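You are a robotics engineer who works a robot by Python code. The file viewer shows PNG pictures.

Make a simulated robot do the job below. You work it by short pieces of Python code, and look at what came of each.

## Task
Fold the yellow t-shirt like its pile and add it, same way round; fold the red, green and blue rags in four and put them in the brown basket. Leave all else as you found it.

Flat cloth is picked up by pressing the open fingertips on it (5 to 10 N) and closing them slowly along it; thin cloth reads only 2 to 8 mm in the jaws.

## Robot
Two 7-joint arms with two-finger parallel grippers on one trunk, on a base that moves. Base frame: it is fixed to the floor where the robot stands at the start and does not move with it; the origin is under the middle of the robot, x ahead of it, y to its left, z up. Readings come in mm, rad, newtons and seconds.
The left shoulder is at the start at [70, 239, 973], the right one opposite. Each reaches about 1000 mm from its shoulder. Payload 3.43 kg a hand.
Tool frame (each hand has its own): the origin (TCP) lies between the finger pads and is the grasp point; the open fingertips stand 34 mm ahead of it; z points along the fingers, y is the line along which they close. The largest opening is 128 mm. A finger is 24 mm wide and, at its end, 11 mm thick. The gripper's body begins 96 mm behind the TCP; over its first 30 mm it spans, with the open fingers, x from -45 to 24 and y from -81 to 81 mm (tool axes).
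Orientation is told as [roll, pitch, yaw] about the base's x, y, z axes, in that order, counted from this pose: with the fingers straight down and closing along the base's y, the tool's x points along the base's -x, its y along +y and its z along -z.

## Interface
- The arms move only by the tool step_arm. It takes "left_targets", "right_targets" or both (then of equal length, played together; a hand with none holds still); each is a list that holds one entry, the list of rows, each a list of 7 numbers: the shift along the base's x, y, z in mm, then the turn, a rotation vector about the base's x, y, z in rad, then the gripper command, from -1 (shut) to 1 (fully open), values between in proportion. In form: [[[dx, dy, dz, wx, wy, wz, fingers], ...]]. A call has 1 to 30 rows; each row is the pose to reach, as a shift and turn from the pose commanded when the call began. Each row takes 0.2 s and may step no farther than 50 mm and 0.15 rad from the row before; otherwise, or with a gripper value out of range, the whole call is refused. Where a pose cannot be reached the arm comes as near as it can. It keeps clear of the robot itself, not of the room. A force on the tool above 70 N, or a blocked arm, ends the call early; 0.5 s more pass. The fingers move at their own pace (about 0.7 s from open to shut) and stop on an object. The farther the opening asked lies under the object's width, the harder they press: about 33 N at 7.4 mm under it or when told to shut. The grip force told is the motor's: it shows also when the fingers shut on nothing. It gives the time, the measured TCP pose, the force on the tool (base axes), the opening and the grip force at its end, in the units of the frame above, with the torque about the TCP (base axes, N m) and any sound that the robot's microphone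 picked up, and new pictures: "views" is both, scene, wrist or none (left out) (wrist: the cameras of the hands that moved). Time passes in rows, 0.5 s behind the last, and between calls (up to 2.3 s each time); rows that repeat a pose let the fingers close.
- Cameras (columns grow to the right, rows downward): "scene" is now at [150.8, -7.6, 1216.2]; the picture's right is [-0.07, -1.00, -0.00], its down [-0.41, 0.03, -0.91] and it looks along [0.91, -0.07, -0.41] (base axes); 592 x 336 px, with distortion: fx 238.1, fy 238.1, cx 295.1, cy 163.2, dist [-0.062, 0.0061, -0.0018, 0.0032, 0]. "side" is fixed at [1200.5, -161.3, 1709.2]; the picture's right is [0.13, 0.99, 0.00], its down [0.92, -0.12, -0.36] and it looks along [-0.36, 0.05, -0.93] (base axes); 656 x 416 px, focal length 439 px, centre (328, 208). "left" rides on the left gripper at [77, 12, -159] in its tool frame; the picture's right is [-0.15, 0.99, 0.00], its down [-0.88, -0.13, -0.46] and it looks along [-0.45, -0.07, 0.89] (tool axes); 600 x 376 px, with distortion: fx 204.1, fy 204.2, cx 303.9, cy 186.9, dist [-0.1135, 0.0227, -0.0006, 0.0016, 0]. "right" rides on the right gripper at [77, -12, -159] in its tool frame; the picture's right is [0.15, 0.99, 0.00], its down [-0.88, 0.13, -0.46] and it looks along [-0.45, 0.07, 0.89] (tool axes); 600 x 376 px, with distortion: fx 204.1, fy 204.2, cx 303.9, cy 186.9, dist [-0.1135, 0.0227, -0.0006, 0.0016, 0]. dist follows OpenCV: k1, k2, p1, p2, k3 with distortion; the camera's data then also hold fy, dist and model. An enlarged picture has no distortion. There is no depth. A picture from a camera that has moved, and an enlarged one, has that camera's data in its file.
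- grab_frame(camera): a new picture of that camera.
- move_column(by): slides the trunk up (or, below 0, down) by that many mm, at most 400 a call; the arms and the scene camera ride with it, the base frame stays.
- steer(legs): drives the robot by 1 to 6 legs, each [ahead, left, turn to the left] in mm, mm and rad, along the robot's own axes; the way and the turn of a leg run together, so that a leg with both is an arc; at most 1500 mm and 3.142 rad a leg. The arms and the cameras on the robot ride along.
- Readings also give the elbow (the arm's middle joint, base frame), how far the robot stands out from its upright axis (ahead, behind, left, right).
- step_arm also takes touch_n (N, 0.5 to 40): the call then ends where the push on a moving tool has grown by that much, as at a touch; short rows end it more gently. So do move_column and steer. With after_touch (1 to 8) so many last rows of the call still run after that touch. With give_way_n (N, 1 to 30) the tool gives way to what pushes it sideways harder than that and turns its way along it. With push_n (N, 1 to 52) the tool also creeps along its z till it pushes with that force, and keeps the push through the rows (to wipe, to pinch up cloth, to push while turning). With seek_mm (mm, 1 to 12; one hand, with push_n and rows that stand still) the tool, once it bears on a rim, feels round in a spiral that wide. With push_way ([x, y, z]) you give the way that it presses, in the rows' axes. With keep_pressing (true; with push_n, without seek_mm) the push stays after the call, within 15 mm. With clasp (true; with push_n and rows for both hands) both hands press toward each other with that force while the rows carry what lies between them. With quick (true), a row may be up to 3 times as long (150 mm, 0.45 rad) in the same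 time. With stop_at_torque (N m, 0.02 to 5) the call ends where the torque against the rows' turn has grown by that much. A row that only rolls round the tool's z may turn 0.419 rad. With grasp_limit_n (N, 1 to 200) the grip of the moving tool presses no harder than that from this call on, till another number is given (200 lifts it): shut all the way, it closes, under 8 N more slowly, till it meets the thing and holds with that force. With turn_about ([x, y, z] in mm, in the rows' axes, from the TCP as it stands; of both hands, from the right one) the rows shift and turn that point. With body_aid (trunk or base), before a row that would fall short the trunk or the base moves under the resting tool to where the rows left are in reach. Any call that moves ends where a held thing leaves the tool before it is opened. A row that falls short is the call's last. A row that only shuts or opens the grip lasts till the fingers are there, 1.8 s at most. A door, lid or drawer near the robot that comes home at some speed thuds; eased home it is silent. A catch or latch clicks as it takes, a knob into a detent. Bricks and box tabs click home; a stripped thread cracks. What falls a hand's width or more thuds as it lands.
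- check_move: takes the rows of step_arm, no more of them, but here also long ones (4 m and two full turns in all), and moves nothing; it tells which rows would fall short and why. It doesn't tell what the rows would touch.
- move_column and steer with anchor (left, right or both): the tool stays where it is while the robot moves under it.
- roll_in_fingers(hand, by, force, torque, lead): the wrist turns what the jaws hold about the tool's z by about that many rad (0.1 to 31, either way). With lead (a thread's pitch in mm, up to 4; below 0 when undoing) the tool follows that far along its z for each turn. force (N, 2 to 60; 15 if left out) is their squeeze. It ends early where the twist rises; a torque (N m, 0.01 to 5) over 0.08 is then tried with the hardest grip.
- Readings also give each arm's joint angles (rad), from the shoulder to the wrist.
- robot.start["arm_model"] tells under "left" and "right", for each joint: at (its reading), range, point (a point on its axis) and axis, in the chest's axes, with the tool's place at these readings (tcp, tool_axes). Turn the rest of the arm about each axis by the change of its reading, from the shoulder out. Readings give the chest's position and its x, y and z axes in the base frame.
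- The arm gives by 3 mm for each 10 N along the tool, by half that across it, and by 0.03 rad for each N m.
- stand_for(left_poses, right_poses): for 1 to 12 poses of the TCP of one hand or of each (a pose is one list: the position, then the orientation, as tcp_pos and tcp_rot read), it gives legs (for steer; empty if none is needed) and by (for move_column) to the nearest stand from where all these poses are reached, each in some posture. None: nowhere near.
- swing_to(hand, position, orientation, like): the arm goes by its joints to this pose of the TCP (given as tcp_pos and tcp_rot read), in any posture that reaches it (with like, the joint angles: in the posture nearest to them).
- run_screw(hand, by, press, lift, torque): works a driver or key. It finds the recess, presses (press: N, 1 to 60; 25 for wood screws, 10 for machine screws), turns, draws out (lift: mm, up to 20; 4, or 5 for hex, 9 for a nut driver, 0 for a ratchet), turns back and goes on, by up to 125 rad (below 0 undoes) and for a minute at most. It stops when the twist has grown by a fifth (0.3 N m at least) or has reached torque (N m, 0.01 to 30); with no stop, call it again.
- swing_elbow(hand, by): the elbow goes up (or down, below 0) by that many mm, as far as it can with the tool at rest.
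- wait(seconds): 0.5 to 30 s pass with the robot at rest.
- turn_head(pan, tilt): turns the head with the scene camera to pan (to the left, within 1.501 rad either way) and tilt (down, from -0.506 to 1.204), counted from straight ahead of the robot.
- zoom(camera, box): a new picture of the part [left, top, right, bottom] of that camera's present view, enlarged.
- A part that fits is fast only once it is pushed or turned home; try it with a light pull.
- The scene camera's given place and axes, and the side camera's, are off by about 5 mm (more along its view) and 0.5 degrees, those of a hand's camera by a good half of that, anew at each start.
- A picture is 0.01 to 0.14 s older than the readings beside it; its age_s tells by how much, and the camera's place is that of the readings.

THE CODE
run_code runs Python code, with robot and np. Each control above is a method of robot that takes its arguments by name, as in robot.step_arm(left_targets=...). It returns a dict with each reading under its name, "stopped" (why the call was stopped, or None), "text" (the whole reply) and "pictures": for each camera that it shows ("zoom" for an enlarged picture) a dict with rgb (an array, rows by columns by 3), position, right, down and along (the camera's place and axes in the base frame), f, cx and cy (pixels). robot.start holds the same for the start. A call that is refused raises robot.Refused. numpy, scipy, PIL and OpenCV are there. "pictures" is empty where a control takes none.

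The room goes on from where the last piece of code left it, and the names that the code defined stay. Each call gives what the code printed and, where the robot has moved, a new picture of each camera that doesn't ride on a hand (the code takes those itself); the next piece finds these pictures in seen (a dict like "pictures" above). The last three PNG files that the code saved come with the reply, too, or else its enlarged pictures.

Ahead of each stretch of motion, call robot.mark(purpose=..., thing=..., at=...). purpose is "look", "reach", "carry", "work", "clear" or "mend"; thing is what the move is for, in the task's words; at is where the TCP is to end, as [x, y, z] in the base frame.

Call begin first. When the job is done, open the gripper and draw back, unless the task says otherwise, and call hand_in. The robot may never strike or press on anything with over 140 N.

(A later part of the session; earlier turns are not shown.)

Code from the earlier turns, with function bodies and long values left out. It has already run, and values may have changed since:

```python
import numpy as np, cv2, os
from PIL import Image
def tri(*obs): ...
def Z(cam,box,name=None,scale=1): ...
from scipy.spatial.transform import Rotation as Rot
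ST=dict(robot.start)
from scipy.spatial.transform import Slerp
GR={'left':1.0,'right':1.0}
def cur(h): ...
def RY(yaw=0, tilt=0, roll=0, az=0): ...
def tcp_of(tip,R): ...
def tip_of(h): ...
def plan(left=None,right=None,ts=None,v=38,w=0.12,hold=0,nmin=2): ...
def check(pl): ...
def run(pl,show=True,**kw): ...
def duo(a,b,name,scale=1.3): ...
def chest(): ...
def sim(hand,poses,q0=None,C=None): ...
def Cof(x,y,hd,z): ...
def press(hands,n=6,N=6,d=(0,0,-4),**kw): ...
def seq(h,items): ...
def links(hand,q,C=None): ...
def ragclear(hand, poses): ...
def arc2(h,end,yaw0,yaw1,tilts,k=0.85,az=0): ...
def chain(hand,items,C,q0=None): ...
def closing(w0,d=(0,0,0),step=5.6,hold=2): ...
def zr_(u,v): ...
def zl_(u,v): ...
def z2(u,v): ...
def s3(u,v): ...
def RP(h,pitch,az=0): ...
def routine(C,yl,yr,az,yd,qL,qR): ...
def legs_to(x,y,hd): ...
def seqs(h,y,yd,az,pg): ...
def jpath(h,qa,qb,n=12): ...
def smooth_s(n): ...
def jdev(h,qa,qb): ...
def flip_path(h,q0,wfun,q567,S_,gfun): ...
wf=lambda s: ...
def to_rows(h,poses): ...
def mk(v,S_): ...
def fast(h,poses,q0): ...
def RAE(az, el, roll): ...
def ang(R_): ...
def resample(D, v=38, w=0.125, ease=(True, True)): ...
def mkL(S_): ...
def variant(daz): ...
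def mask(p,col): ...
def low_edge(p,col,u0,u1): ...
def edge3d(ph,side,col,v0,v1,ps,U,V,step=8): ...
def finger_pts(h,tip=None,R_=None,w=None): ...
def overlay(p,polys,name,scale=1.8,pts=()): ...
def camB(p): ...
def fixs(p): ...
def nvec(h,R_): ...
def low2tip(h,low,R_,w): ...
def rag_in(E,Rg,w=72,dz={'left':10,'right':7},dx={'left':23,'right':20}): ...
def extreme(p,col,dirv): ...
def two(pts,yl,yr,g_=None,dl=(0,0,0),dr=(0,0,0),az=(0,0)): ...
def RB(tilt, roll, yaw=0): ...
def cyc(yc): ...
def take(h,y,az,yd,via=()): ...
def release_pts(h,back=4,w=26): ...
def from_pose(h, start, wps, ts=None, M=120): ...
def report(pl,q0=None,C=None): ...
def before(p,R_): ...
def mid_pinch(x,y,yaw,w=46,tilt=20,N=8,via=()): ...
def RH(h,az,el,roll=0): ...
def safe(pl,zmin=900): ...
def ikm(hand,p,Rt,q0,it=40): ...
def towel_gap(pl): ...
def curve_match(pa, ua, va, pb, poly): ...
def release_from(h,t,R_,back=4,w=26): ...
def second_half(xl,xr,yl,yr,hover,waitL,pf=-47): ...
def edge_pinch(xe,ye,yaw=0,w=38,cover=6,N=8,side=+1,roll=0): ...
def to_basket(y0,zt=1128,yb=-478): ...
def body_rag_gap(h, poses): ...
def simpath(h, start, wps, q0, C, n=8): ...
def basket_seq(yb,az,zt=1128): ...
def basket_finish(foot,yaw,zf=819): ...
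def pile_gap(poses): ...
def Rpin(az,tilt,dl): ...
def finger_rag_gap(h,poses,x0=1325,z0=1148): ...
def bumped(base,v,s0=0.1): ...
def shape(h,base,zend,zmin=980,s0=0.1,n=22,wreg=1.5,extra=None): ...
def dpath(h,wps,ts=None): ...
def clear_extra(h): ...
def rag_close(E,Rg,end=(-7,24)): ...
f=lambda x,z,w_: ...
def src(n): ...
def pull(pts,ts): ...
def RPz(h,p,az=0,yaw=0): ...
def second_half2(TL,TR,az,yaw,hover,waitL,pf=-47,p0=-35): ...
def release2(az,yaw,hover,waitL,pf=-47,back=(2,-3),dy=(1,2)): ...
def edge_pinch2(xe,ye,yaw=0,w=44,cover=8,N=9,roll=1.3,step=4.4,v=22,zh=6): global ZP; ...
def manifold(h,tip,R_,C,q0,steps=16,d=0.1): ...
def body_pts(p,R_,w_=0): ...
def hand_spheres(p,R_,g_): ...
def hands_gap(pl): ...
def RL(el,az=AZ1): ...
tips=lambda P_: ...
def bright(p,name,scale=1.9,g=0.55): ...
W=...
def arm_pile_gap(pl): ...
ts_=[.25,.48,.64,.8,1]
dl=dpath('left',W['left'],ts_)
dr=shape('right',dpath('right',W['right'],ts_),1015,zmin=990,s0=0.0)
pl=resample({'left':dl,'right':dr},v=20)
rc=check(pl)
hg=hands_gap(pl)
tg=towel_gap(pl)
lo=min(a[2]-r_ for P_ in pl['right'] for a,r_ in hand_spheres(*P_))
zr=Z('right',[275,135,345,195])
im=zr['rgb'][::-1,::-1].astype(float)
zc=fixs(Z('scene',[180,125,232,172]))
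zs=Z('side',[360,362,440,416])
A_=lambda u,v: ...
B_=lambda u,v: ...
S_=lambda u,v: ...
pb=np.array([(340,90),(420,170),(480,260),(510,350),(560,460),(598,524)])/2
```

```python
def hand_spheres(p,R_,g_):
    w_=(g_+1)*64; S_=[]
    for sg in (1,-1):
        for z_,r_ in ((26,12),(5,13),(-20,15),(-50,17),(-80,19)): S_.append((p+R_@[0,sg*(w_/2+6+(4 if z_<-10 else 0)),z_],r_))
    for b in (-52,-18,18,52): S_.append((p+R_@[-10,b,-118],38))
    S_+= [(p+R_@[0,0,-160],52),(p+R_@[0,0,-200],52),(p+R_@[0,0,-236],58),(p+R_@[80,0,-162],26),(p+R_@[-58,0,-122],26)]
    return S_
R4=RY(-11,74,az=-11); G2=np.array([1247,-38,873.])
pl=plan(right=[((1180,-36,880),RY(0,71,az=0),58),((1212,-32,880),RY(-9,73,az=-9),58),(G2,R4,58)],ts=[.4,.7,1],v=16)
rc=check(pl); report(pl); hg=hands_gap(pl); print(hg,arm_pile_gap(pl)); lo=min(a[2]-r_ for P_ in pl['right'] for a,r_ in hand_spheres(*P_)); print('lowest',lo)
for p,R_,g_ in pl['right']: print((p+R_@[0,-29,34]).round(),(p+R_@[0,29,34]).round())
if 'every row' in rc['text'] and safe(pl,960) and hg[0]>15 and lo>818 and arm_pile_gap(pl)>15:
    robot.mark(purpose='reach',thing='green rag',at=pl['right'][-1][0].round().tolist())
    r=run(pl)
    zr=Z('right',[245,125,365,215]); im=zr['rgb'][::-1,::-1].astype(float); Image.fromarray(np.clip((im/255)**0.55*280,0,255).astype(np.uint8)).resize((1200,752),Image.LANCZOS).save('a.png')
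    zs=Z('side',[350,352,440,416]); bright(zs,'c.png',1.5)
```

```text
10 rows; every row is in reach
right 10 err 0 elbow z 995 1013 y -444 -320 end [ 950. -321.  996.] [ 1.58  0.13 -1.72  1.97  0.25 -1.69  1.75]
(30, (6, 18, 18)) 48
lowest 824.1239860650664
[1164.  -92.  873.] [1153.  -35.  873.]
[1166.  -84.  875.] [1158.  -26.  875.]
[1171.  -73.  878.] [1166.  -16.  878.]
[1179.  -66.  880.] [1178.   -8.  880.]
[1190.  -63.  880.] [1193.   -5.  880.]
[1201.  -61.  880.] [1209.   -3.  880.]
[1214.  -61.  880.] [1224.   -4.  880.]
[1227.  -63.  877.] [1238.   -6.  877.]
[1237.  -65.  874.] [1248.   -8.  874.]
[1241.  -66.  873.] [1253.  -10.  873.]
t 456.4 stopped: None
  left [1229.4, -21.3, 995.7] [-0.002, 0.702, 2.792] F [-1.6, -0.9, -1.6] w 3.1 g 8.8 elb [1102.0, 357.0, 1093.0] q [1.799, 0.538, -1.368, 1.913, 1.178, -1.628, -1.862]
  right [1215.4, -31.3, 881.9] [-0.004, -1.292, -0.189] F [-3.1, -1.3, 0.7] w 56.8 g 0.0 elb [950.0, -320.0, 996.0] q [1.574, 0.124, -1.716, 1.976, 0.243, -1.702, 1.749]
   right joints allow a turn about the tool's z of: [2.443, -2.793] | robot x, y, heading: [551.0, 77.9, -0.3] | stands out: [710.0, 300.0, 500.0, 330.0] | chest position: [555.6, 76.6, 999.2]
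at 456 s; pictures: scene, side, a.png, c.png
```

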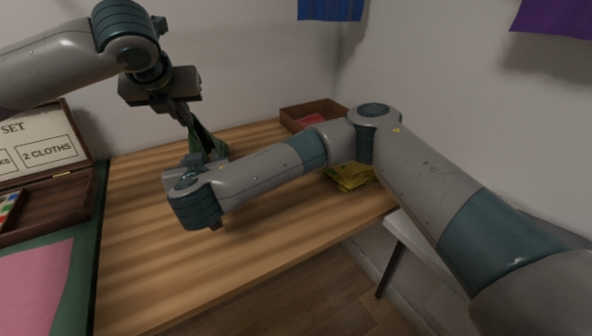

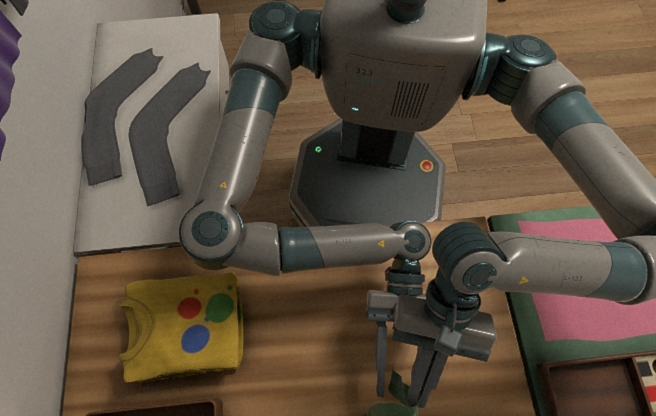

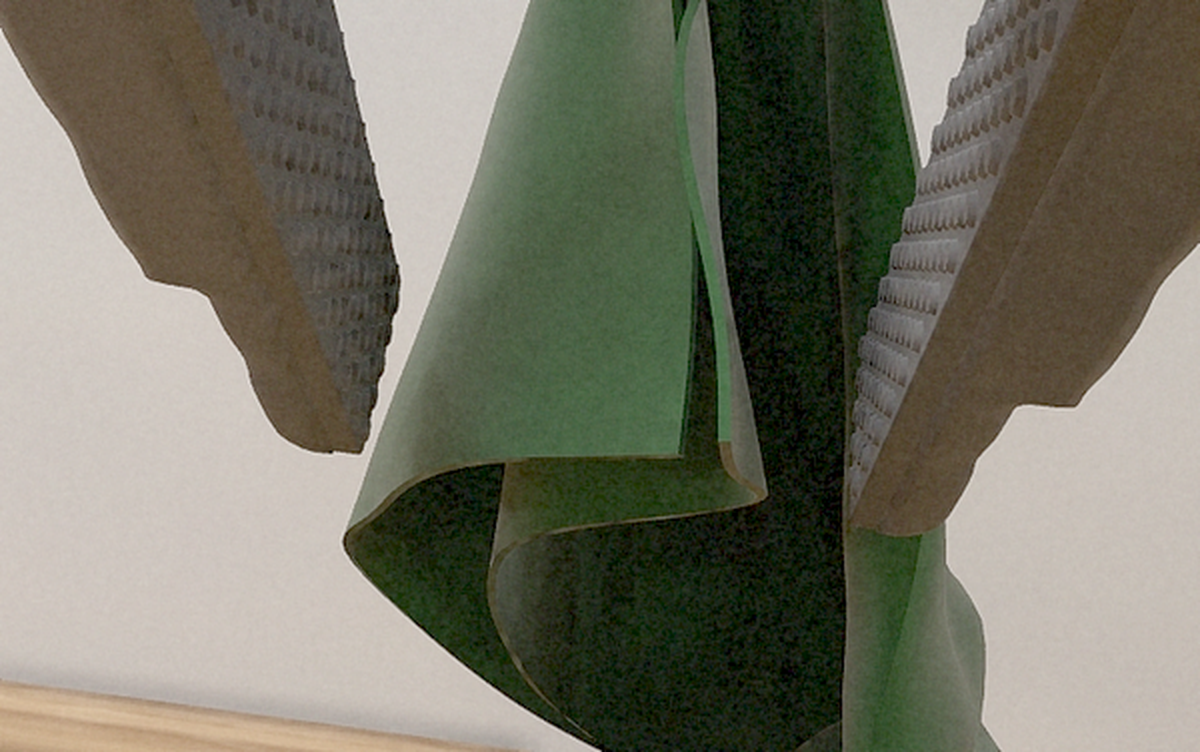

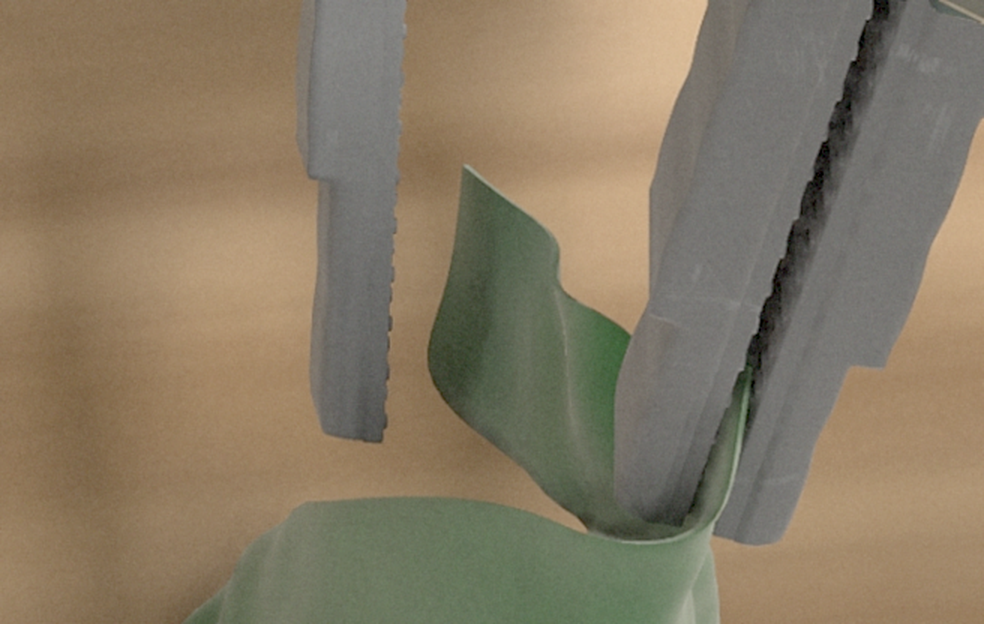

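```python
def flipsave(p,name,g=0.55):
    im=p['rgb'][::-1,::-1].astype(float); Image.fromarray(np.clip((im/255)**g*280,0,255).astype(np.uint8)).resize((1200,752),Image.LANCZOS).save(name)
R5=RY(-4,74,az=-4)
r=run({'right':seq('right',[(G2+[0,0,0],RY(-8,74,az=-8),46),(G2+[0,0,0],RY(-6,74,az=-6),36),(G2+[-1,0,0],R5,26),(G2+[-2,0,0],R5,18)])})
zr=Z('right',[265,135,345,205]); flipsave(zr,'a.png'); zs=Z('side',[360,352,440,416]); bright(zs,'c.png',1.5)
```

```text
t 457.7 stopped: None
  left [1229.4, -21.3, 995.6] [-0.002, 0.702, 2.792] F [-2.1, -1.1, -1.4] w 3.1 g 8.3 elb [1102.0, 357.0, 1093.0] q [1.799, 0.538, -1.368, 1.913, 1.178, -1.628, -1.862]
  right [1212.5, -35.4, 882.4] [0.009, -1.292, -0.077] F [-2.5, -1.2, -0.5] w 17.7 g 0.0 elb [937.0, -351.0, 997.0] q [1.576, 0.204, -1.721, 2.037, 0.215, -1.564, 1.71]
   right joints allow a turn about the tool's z of: [2.618, -5.76] | robot x, y, heading: [551.0, 77.9, -0.3] | stands out: [710.0, 300.0, 500.0, 360.0] | chest position: [555.5, 76.5, 999.2]
at 458 s; pictures: scene, side, a.png, c.png
```

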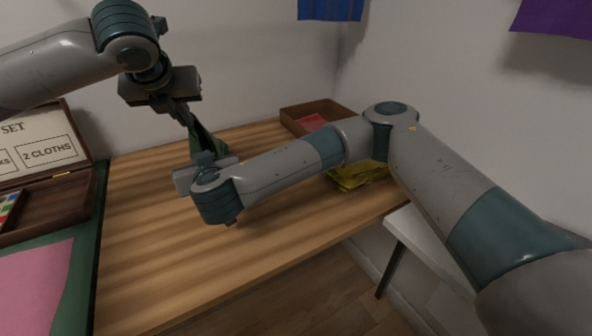

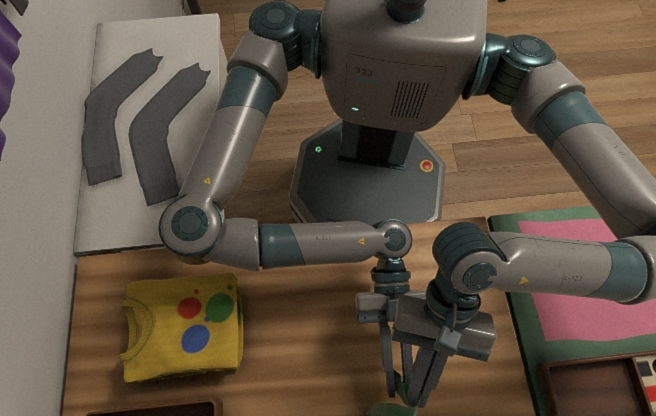

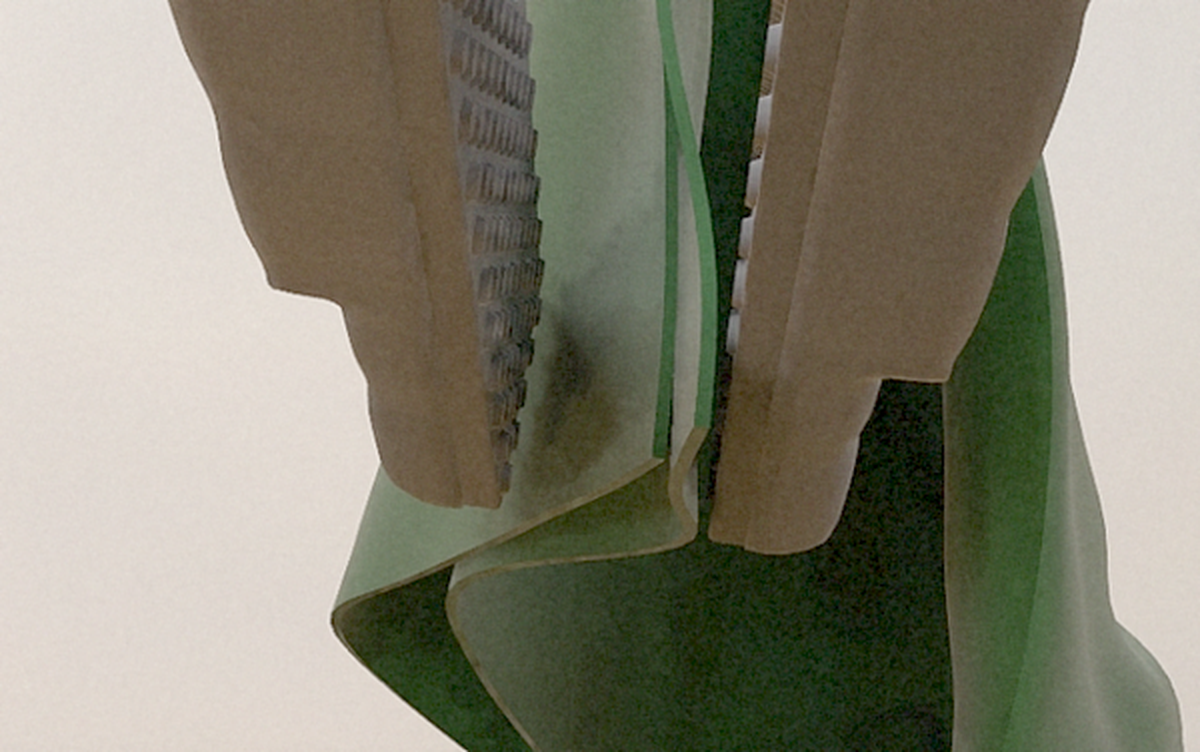

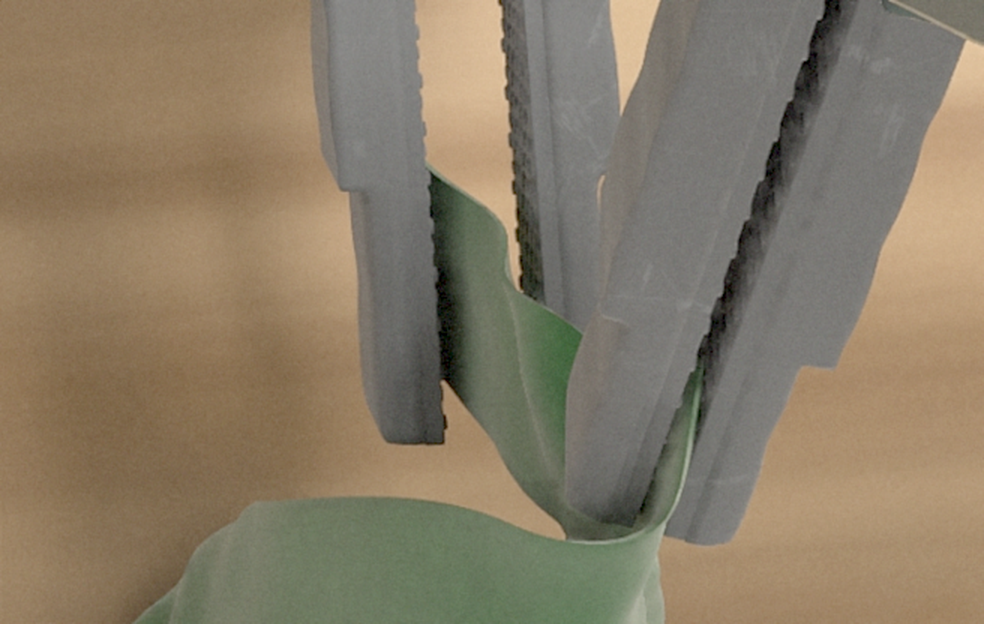

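```python
g3=G2+[-2,-1,0]
r=run({'right':seq('right',[(g3,R5,11),(g3,R5,0),(g3,R5,0),(g3,R5,0)])}); GR['right']=-1.0
zr=Z('right',[270,140,340,205]); flipsave(zr,'a.png'); zs=Z('side',[360,352,440,416]); bright(zs,'c.png',1.5)
print(tip_of('left'),tip_of('right'))
```

```text
t 458.9 stopped: None
  left [1229.4, -21.5, 995.7] [-0.003, 0.702, 2.792] F [-2.3, -1.2, -1.2] w 3.1 g 7.9 elb [1102.0, 357.0, 1093.0] q [1.799, 0.538, -1.368, 1.913, 1.176, -1.627, -1.862]
  right [1212.1, -37.1, 883.0] [0.005, -1.29, -0.073] F [-2.1, -0.9, 0.2] w 2.7 g 32.5 elb [937.0, -353.0, 1002.0] q [1.587, 0.206, -1.73, 2.039, 0.222, -1.559, 1.721]
   right joints allow a turn about the tool's z of: [2.618, -5.76] | robot x, y, heading: [551.0, 77.9, -0.3] | stands out: [710.0, 300.0, 500.0, 370.0] | chest position: [555.5, 76.4, 999.6]
[1250.06218111  -28.92418134  969.73934124] [1244.69337756  -39.31309879  873.57800802]
at 459 s; pictures: scene, side, a.png, c.png
```

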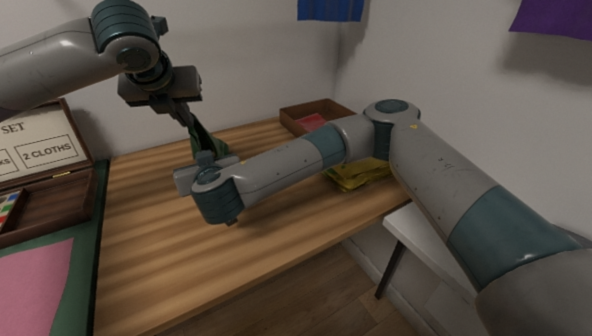

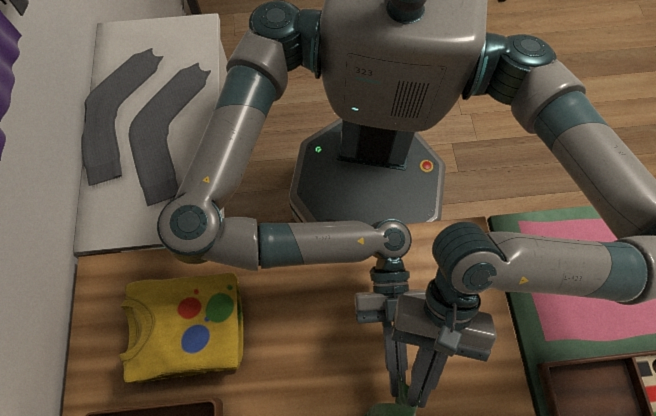

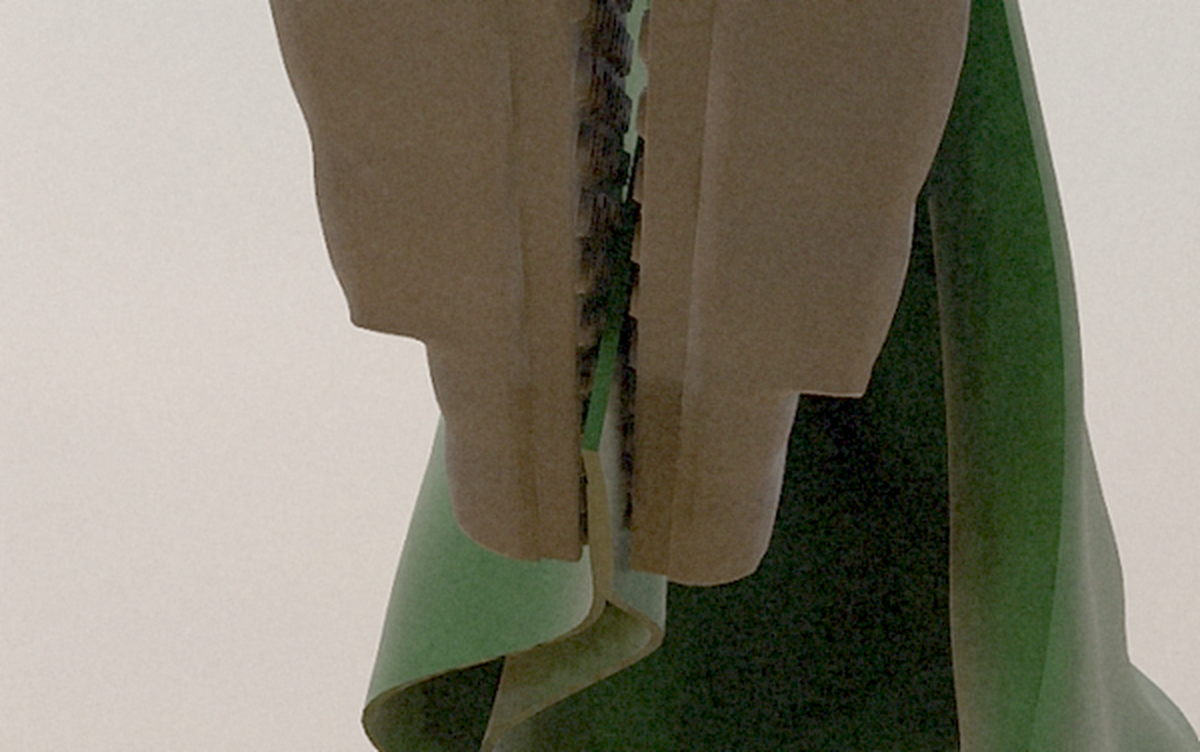

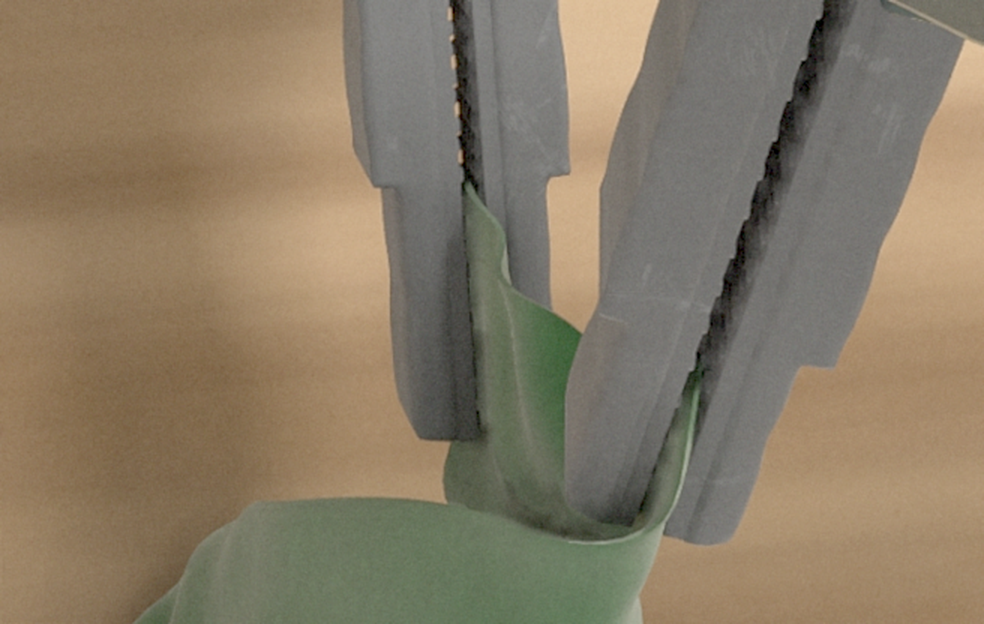

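```python
AZ2=(-28,-3)
def turn_path(c1,half,RLe,RRe,M=120,lift=0.55):
    tl,tr=tip_of('left'),tip_of('right'); c0=(tl+tr)/2; d0=(tl-tr)/2; Rl0,Rr0=cur('left')[1],cur('right')[1]
    Rx=lambda a:Rot.from_euler('x',-90*a,degrees=True).as_matrix()
    d1=Rx(1).T@np.array([0,half,0.]); sl=Slerp([0,1],Rot.from_matrix([Rl0,Rx(1).T@RLe])); sr=Slerp([0,1],Rot.from_matrix([Rr0,Rx(1).T@RRe]))
    D={'left':[],'right':[]}
    for s in np.linspace(0,1,M):
        c=c0+(np.array(c1)-c0)*np.array([s,s,1-(1-s)**1.6]); d=Rx(s)@(d0+(d1-d0)*s)
        for h,sg,S_ in (('left',1,sl),('right',-1,sr)):
            R_=Rx(s)@S_(s).as_matrix(); D[h].append((tcp_of(c+sg*d,R_),R_,-1.0))
    return D
D=turn_path((1240,-120,1100),53,RP('left',-25,AZ2[0]),RP('right',-25,AZ2[1]))
pl=resample(D,v=25,w=0.115); rc=check(pl); report(pl); hg=hands_gap(pl); print(hg,towel_gap(pl),arm_pile_gap(pl))
print('lowest',min(a[2]-r_ for P_ in pl['right'] for a,r_ in hand_spheres(*P_)))
print([tuple(int(b) for b in a[3].round()) for a in sim('right',pl['right'])][::2]); print([tuple(int(b) for b in a[3].round()) for a in sim('left',pl['left'])][::2])
```

```text
18 rows; every row is in reach
left 18 err 0 elbow z 1024 1090 y 333 378 end [1116.  333. 1024.] [ 1.59  0.47 -0.97  2.08  0.72 -1.68 -0.3 ]
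right 18 err 0 elbow z 1007 1310 y -420 -355 end [ 759. -380. 1311.] [ 2.48  0.39 -2.17  1.92  1.04 -0.81  0.07]
(11, (17, 18, 18)) 81 57
lowest 829.8289608104437
[(935, -355, 1008), (925, -371, 1046), (907, -390, 1089), (883, -405, 1131), (856, -416, 1172), (827, -420, 1211), (800, -415, 1248), (776, -401, 1283), (760, -382, 1309)]
[(1103, 360, 1091), (1101, 371, 1090), (1100, 378, 1087), (1101, 379, 1083), (1103, 374, 1077), (1106, 366, 1070), (1109, 356, 1060), (1113, 344, 1046), (1115, 335, 1029)]
at 459 s; pictures: scene, side
```

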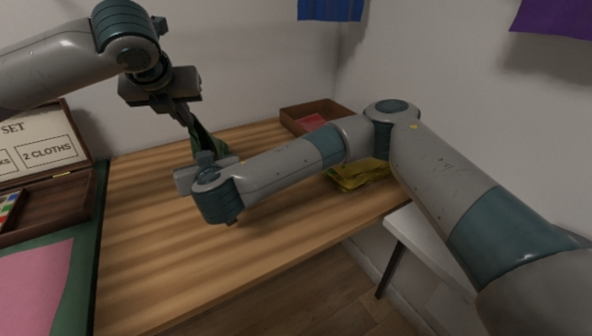

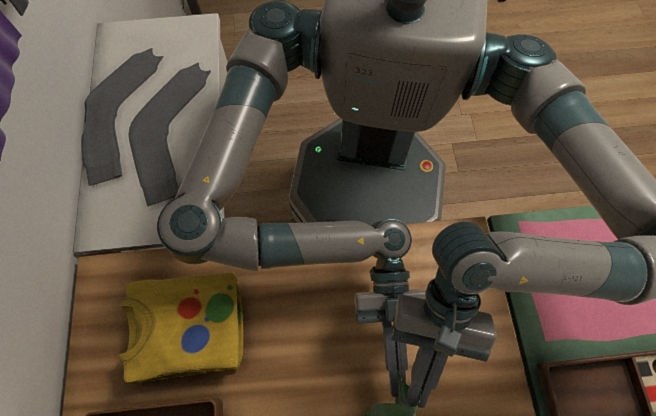

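```python
zs=Z('side',[355,275,485,350]); bright(zs,'a.png',1.6); zc=fixs(Z('scene',[110,50,270,215])); bright(zc,'b.png',2)
def box_poly(h,x0,x1,y0,y1,z0,z1):
    p,R_=cur(h); return [np.array([p+R_@[x1,y,z] for y,z in((y0,z0),(y1,z0),(y1,z1),(y0,z1))]),np.array([p+R_@[x0,y,z] for y,z in((y0,z0),(y1,z0),(y1,z1),(y0,z1))])]
overlay(zc,box_poly('left',-40,-66,-18,18,-100,-135)+box_poly('right',-40,-66,-18,18,-100,-135),'c.png',2)
qL=sim('left',pl['left'])[-1][0]; qR=sim('right',pl['right'])[-1][0]
# after a base turn of -0.12 rad with the arms riding along
bx,by,_=ST['robot x, y, heading']; Rz=Rot.from_euler('z',-0.12).as_matrix(); Cb=Cof(bx,by,-0.42,997)
lay=[('start',1262,1095,-28),('touch',1272,1035,-30),('half',1362,915,-46),('fin',1305,828,-66)]
for h,y_,az,q_ in (('left',-414,AZ2[0],qL),('right',-520,AZ2[1],qR)):
    p,R_,_=pl[h][-1]; t0=Rz@(p+34*R_[:,2]-[bx,by,0])+[bx,by,0]
    out,q=simpath(h,(t0,Rz@R_),[(n_,(x,y_,z),RP(h,p_,az)) for n_,x,z,p_ in lay],q_,Cb)
    for a in out: print('  ',h,a)
```

```text
left ('start', 0, 546, array([1057.,   21., 1067.]), array([ 1.7 , -0.13, -1.13,  1.13,  0.51, -1.41, -0.33]))
   left ('touch', 0, 548, array([1067.,   27., 1030.]), array([ 1.61, -0.11, -1.16,  1.17,  0.48, -1.38, -0.29]))
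   left ('half', 0, 548, array([1055.,    8., 1002.]), array([ 1.54, -0.16, -1.07,  0.7 ,  0.68, -1.11, -0.51]))
   left ('fin', 0, 549, array([1049.,    2.,  972.]), array([ 1.46, -0.19, -0.98,  0.66,  0.86, -1.23, -0.52]))
   right ('start', 0, -11, array([ 687., -512., 1192.]), array([ 2.2 ,  0.67, -2.08,  1.31,  1.78, -0.55, -1.28]))
   right ('touch', 0, -14, array([ 700., -515., 1175.]), array([ 2.14,  0.66, -2.13,  1.33,  1.72, -0.49, -1.23]))
   right ('half', 0, -8, array([ 845., -430., 1092.]), array([ 1.82,  0.32, -1.96,  0.65,  2.02, -0.82, -1.71]))
   right ('fin', 0, 96, array([ 875., -399., 1062.]), array([ 1.75,  0.22, -2.01,  0.45,  2.05, -1.15, -1.8 ]))
at 459 s; pictures: a.png, b.png, c.png
```

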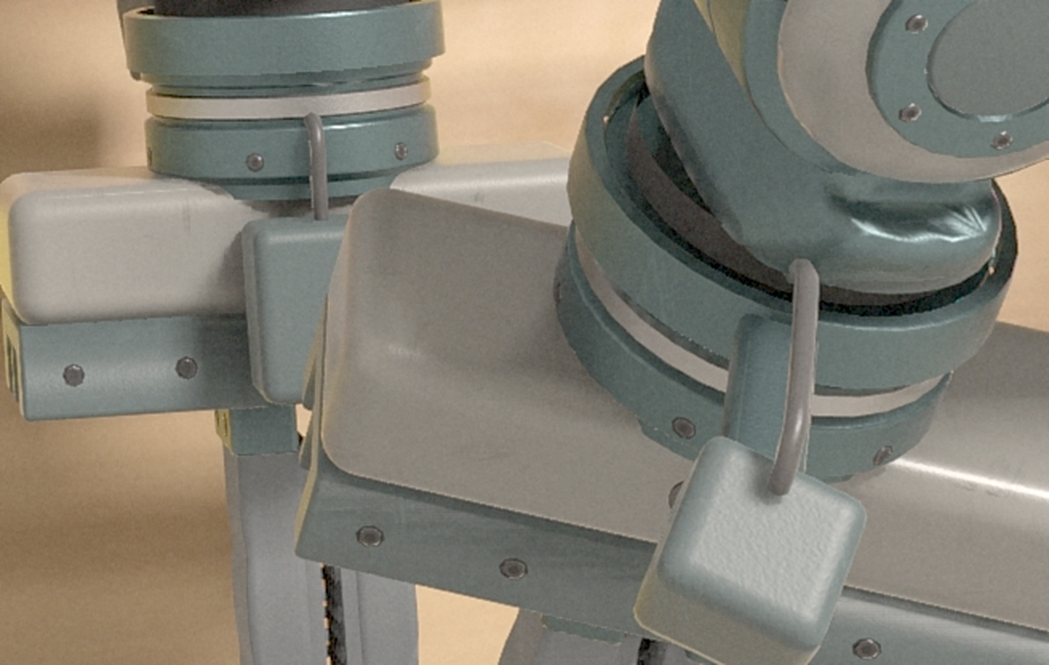

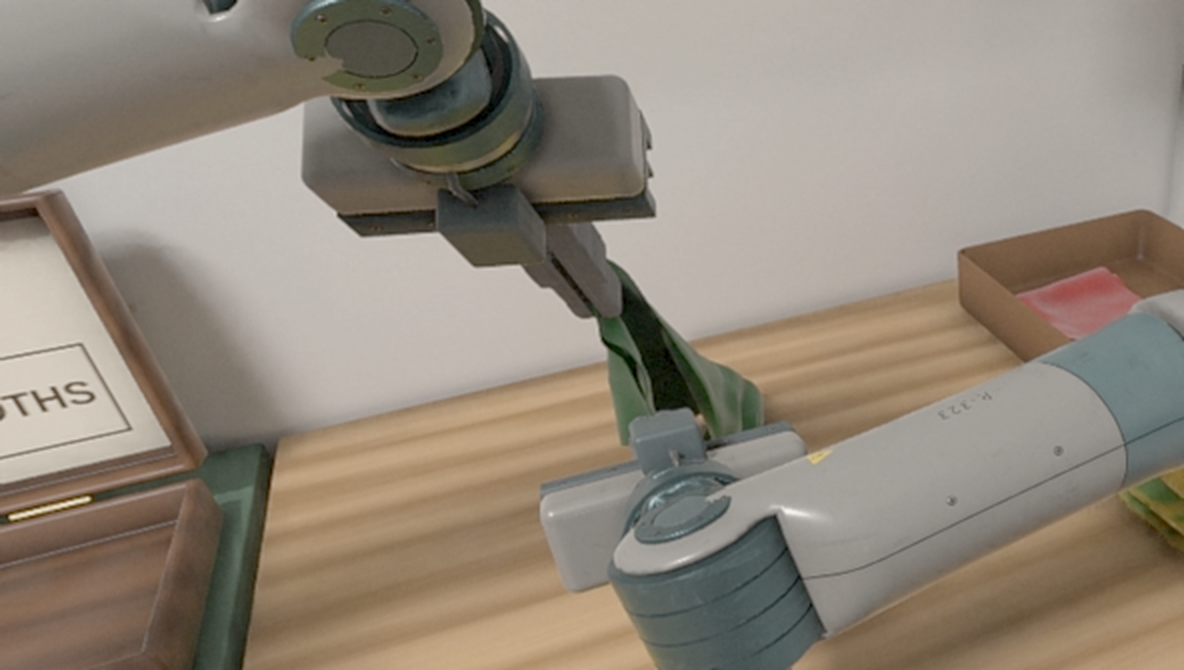

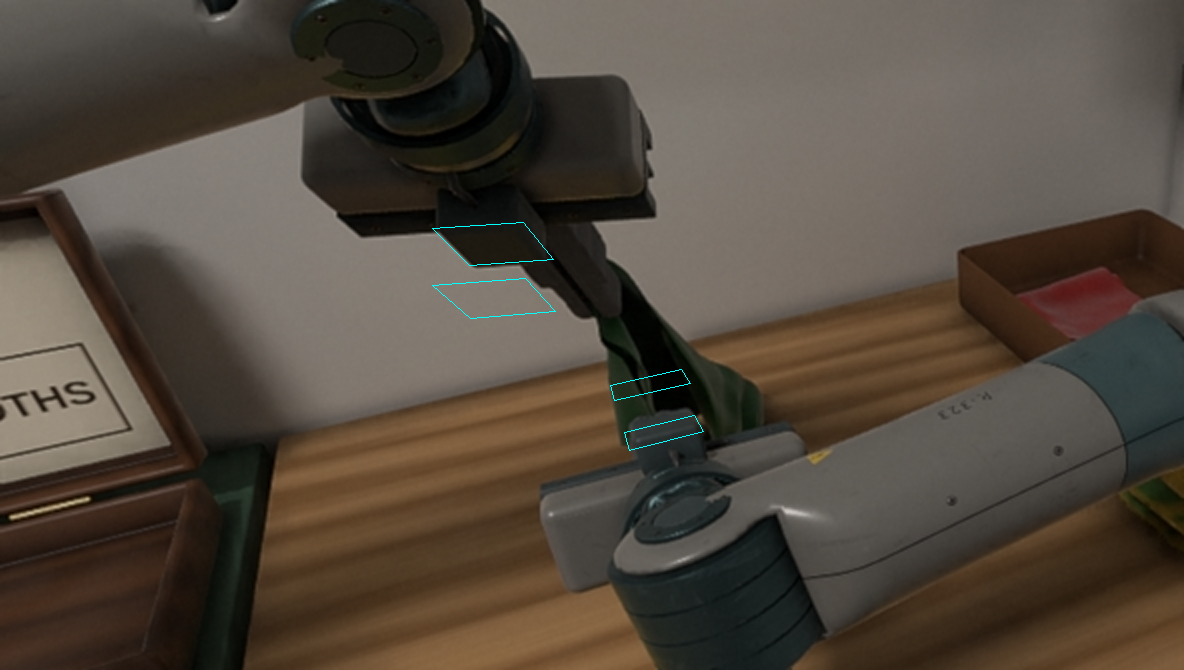

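```python
def hand_spheres(p,R_,g_):
    w_=(g_+1)*64; S_=[]
    for sg in (1,-1):
        for z_,r_ in ((26,12),(5,13),(-20,15),(-50,17),(-80,19)): S_.append((p+R_@[0,sg*(w_/2+6+(4 if z_<-10 else 0)),z_],r_))
    for b in (-56,-20,20,56): S_.append((p+R_@[0,b,-118],32))
    S_+= [(p+R_@[0,0,-160],45),(p+R_@[0,0,-200],48),(p+R_@[0,0,-236],58),(p+R_@[80,0,-162],26),(p+R_@[-28,0,-118],25)]
    return S_
hg=hands_gap(pl); print(hg)
if hg[0]>25:
    robot.mark(purpose='carry',thing='green rag',at=pl['right'][-1][0].round().tolist())
    r=run(pl)
    HR=robot.grab_frame(camera='right')['pictures']['right']; HL=robot.grab_frame(camera='left')['pictures']['left']; duo(HL,HR,'a.png'); zc=fixs(Z('scene',[160,30,300,170])); bright(zc,'b.png',2); zs=Z('side',[270,345,400,416]); bright(zs,'c.png',1.5)
```

```text
(67, (17, 18, 18))
t 463.1 stopped: None
  left [1213.0, -52.9, 1113.4] [1.183, -0.206, -2.028] F [-5.1, -5.8, -1.5] w 3.1 g 7.8 elb [1115.0, 331.0, 1023.0] q [1.588, 0.471, -0.949, 2.084, 0.728, -1.681, -0.305]
  right [1209.5, -170.3, 1114.9] [-1.138, 0.021, 1.529] F [-1.8, 4.5, -0.8] w 2.7 g 32.5 elb [754.0, -381.0, 1310.0] q [2.492, 0.389, -2.169, 1.929, 1.044, -0.812, 0.065]
   left joints allow a turn about the tool's z of: [3.84, -3.84] | right joints allow a turn about the tool's z of: [4.712, -3.491] | robot x, y, heading: [551.0, 77.9, -0.3] | stands out: [740.0, 300.0, 490.0, 460.0] | chest position: [554.9, 76.1, 997.1]
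at 464 s; pictures: scene, side, a.png, b.png, c.png
```

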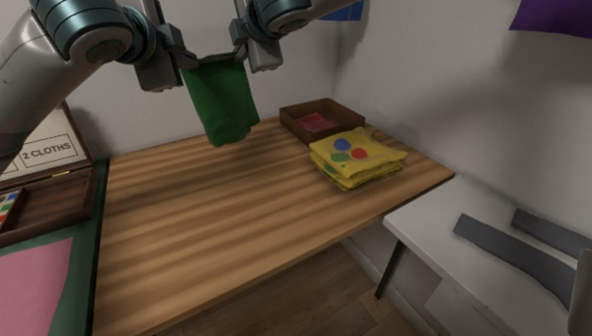

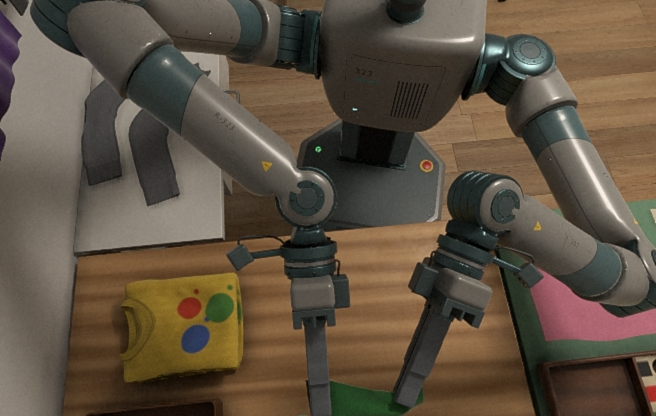

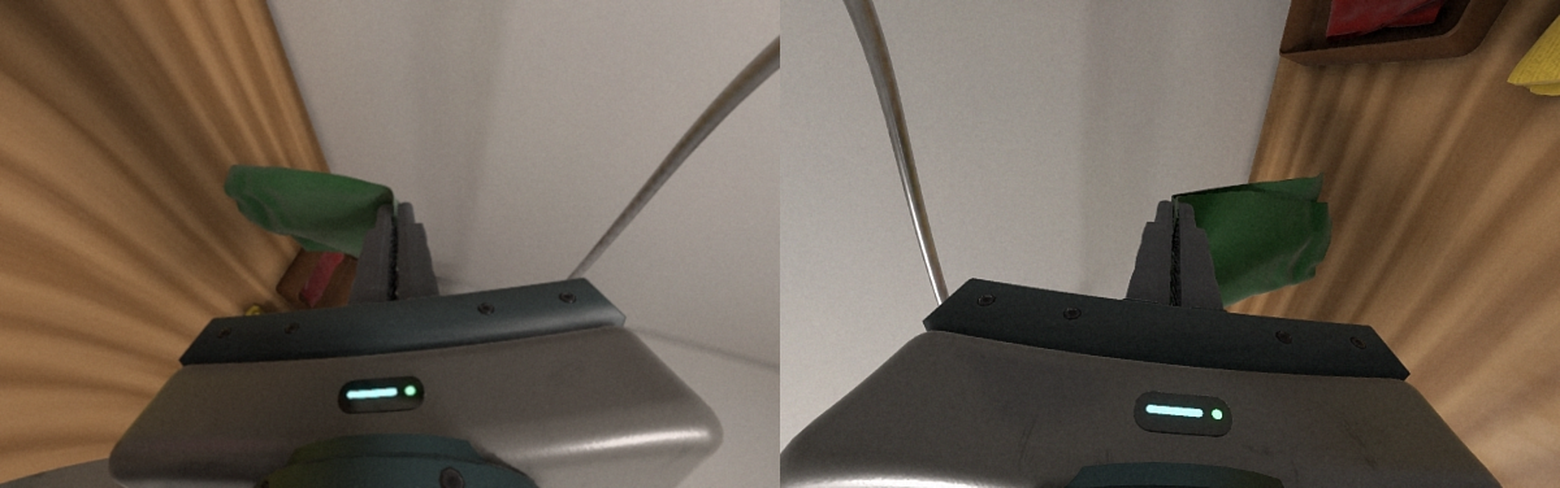

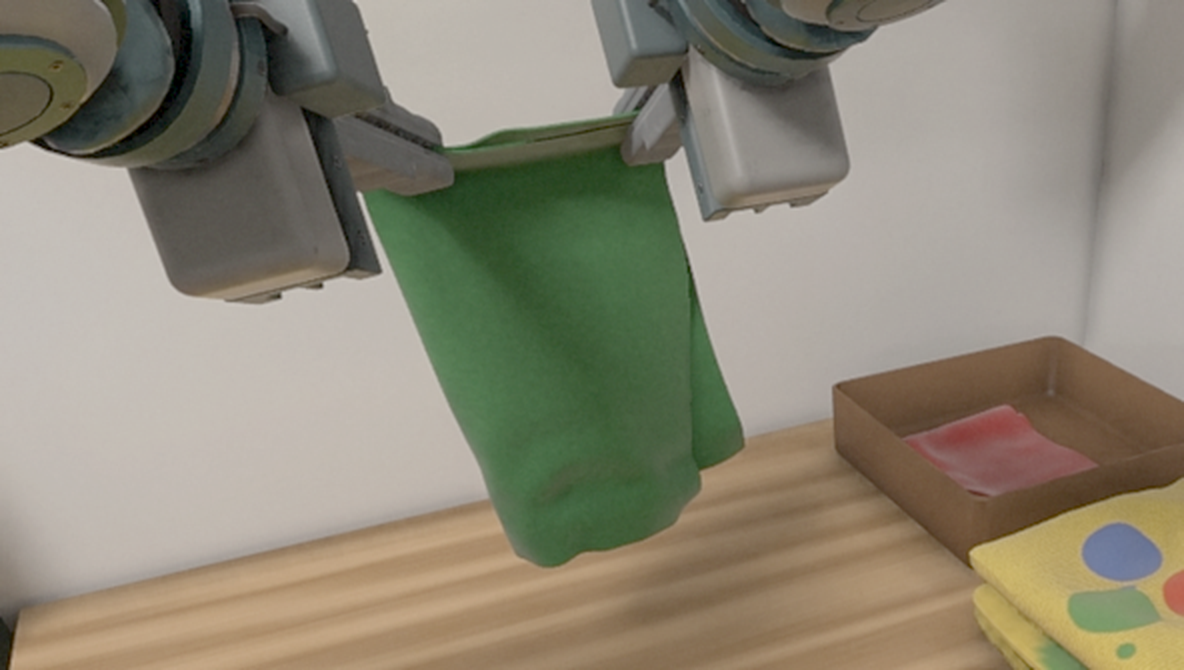

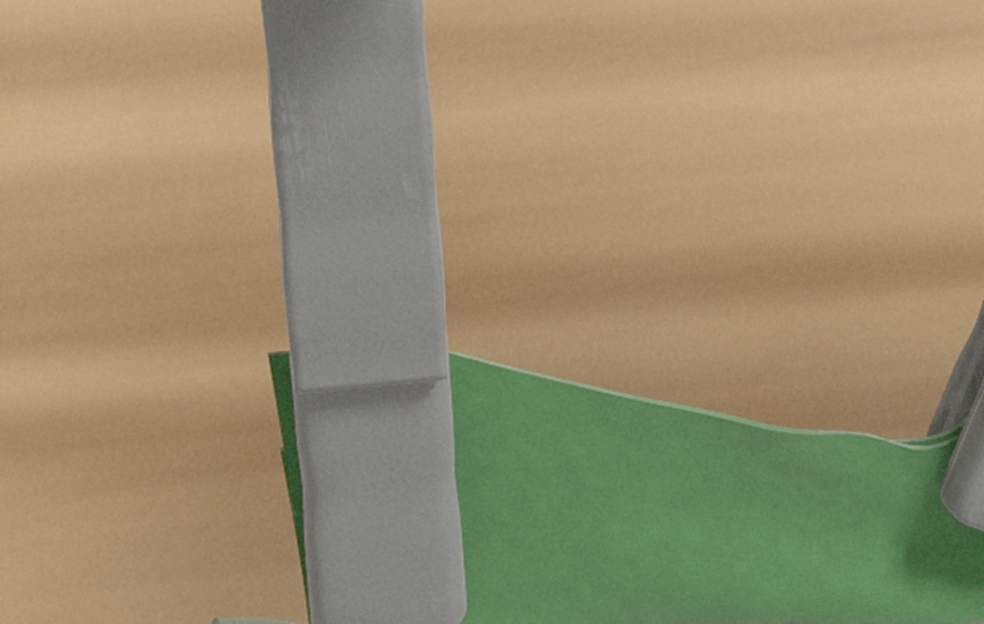

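```python
zl=Z('left',[160,105,320,215]); zr=Z('right',[295,115,445,240]); bright(zl,'a.png',1.7); bright(zr,'b.png',1.7); zc=fixs(Z('scene',[195,95,275,155])); bright(zc,'c.png',1.8)
print(tip_of('left'),tip_of('right'))
```

```text
[1240.08157101  -69.15423934 1100.81476201] [1240.32561325 -171.88884731 1100.64317243]
at 464 s; pictures: a.png, b.png, c.png
```

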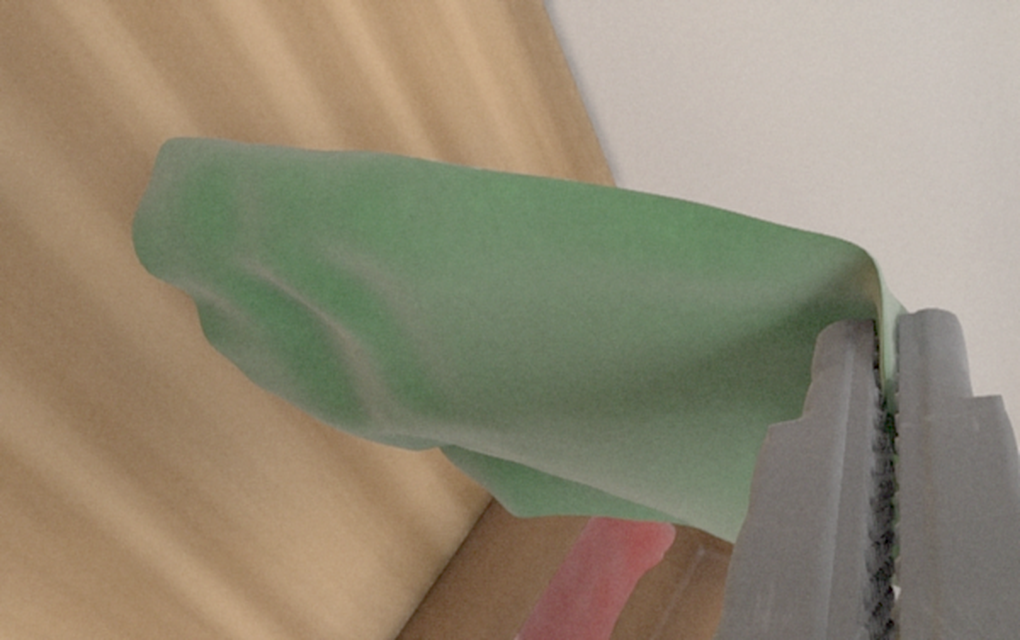

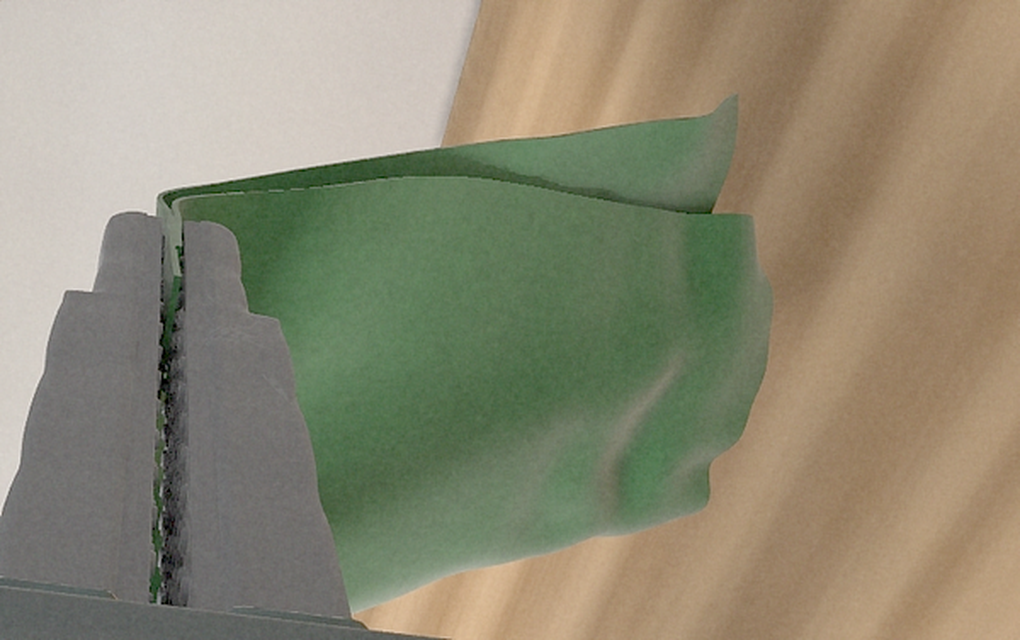

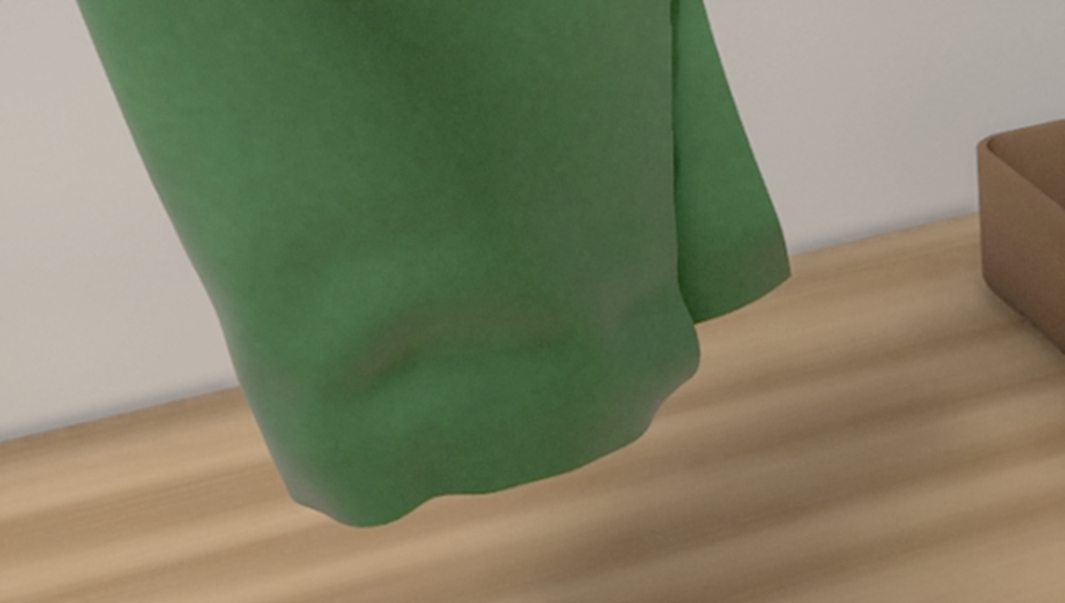

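```python
L_=lambda u,v:(zl,u/1.7,v/1.7); A_=lambda u,v:(zr,u/1.7,v/1.7); B_=lambda u,v:(zc,u/1.8,v/1.8)
print('far layer corner',tri(A_(737,96),B_(790,273)),tri(A_(737,96),L_(515,516)))
print('near layer corner',tri(A_(752,215),B_(697,370)),tri(A_(752,215),L_(425,449)))
print('fold corner',tri(L_(168,141),B_(293,498)),tri(L_(135,240),B_(365,526)),tri(A_(708,503),L_(140,255)))
ps=np.array([(293,498),(330,517),(365,526),(400,518),(435,496),(490,492),(570,468),(640,438),(660,402),(697,370)])/1.8
for a in ((760,262),(772,300),(765,370),(745,430),(712,462),(708,503)): print(curve_match(zr,a[0]/1.7,a[1]/1.7,zc,ps))
zs=Z('side',[290,360,440,416]); bright(zs,'a.png',1.6)
```

```text
far layer corner (array([1258.04650799, -219.28068643,  915.6356651 ]), [0.1, 0.1]) (array([1251.91904218, -220.51727176,  931.75773699]), [4.0, 4.0])
near layer corner (array([1252.14427711, -185.7852178 ,  896.25081051]), [0.2, 0.2]) (array([1250.5160828 , -188.00809542,  910.20331903]), [5.9, 5.9])
fold corner (array([1268.10149166,  -74.56552658,  882.87965613]), [2.9, 2.9]) (array([1243.40421854,  -87.00205568,  883.00895534]), [2.6, 2.6]) (array([1238.07039287,  -90.37775377,  886.36945096]), [3.1, 3.1])
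(array([1246., -173.,  894.]), np.float64(0.3))
(array([1243., -161.,  885.]), np.float64(0.2))
(array([1235., -141.,  887.]), np.float64(0.1))
(array([1232., -120.,  888.]), np.float64(0.1))
(array([1238., -105.,  887.]), np.float64(0.0))
(array([1235.,  -91.,  886.]), np.float64(0.1))
at 464 s; pictures: a.png
```

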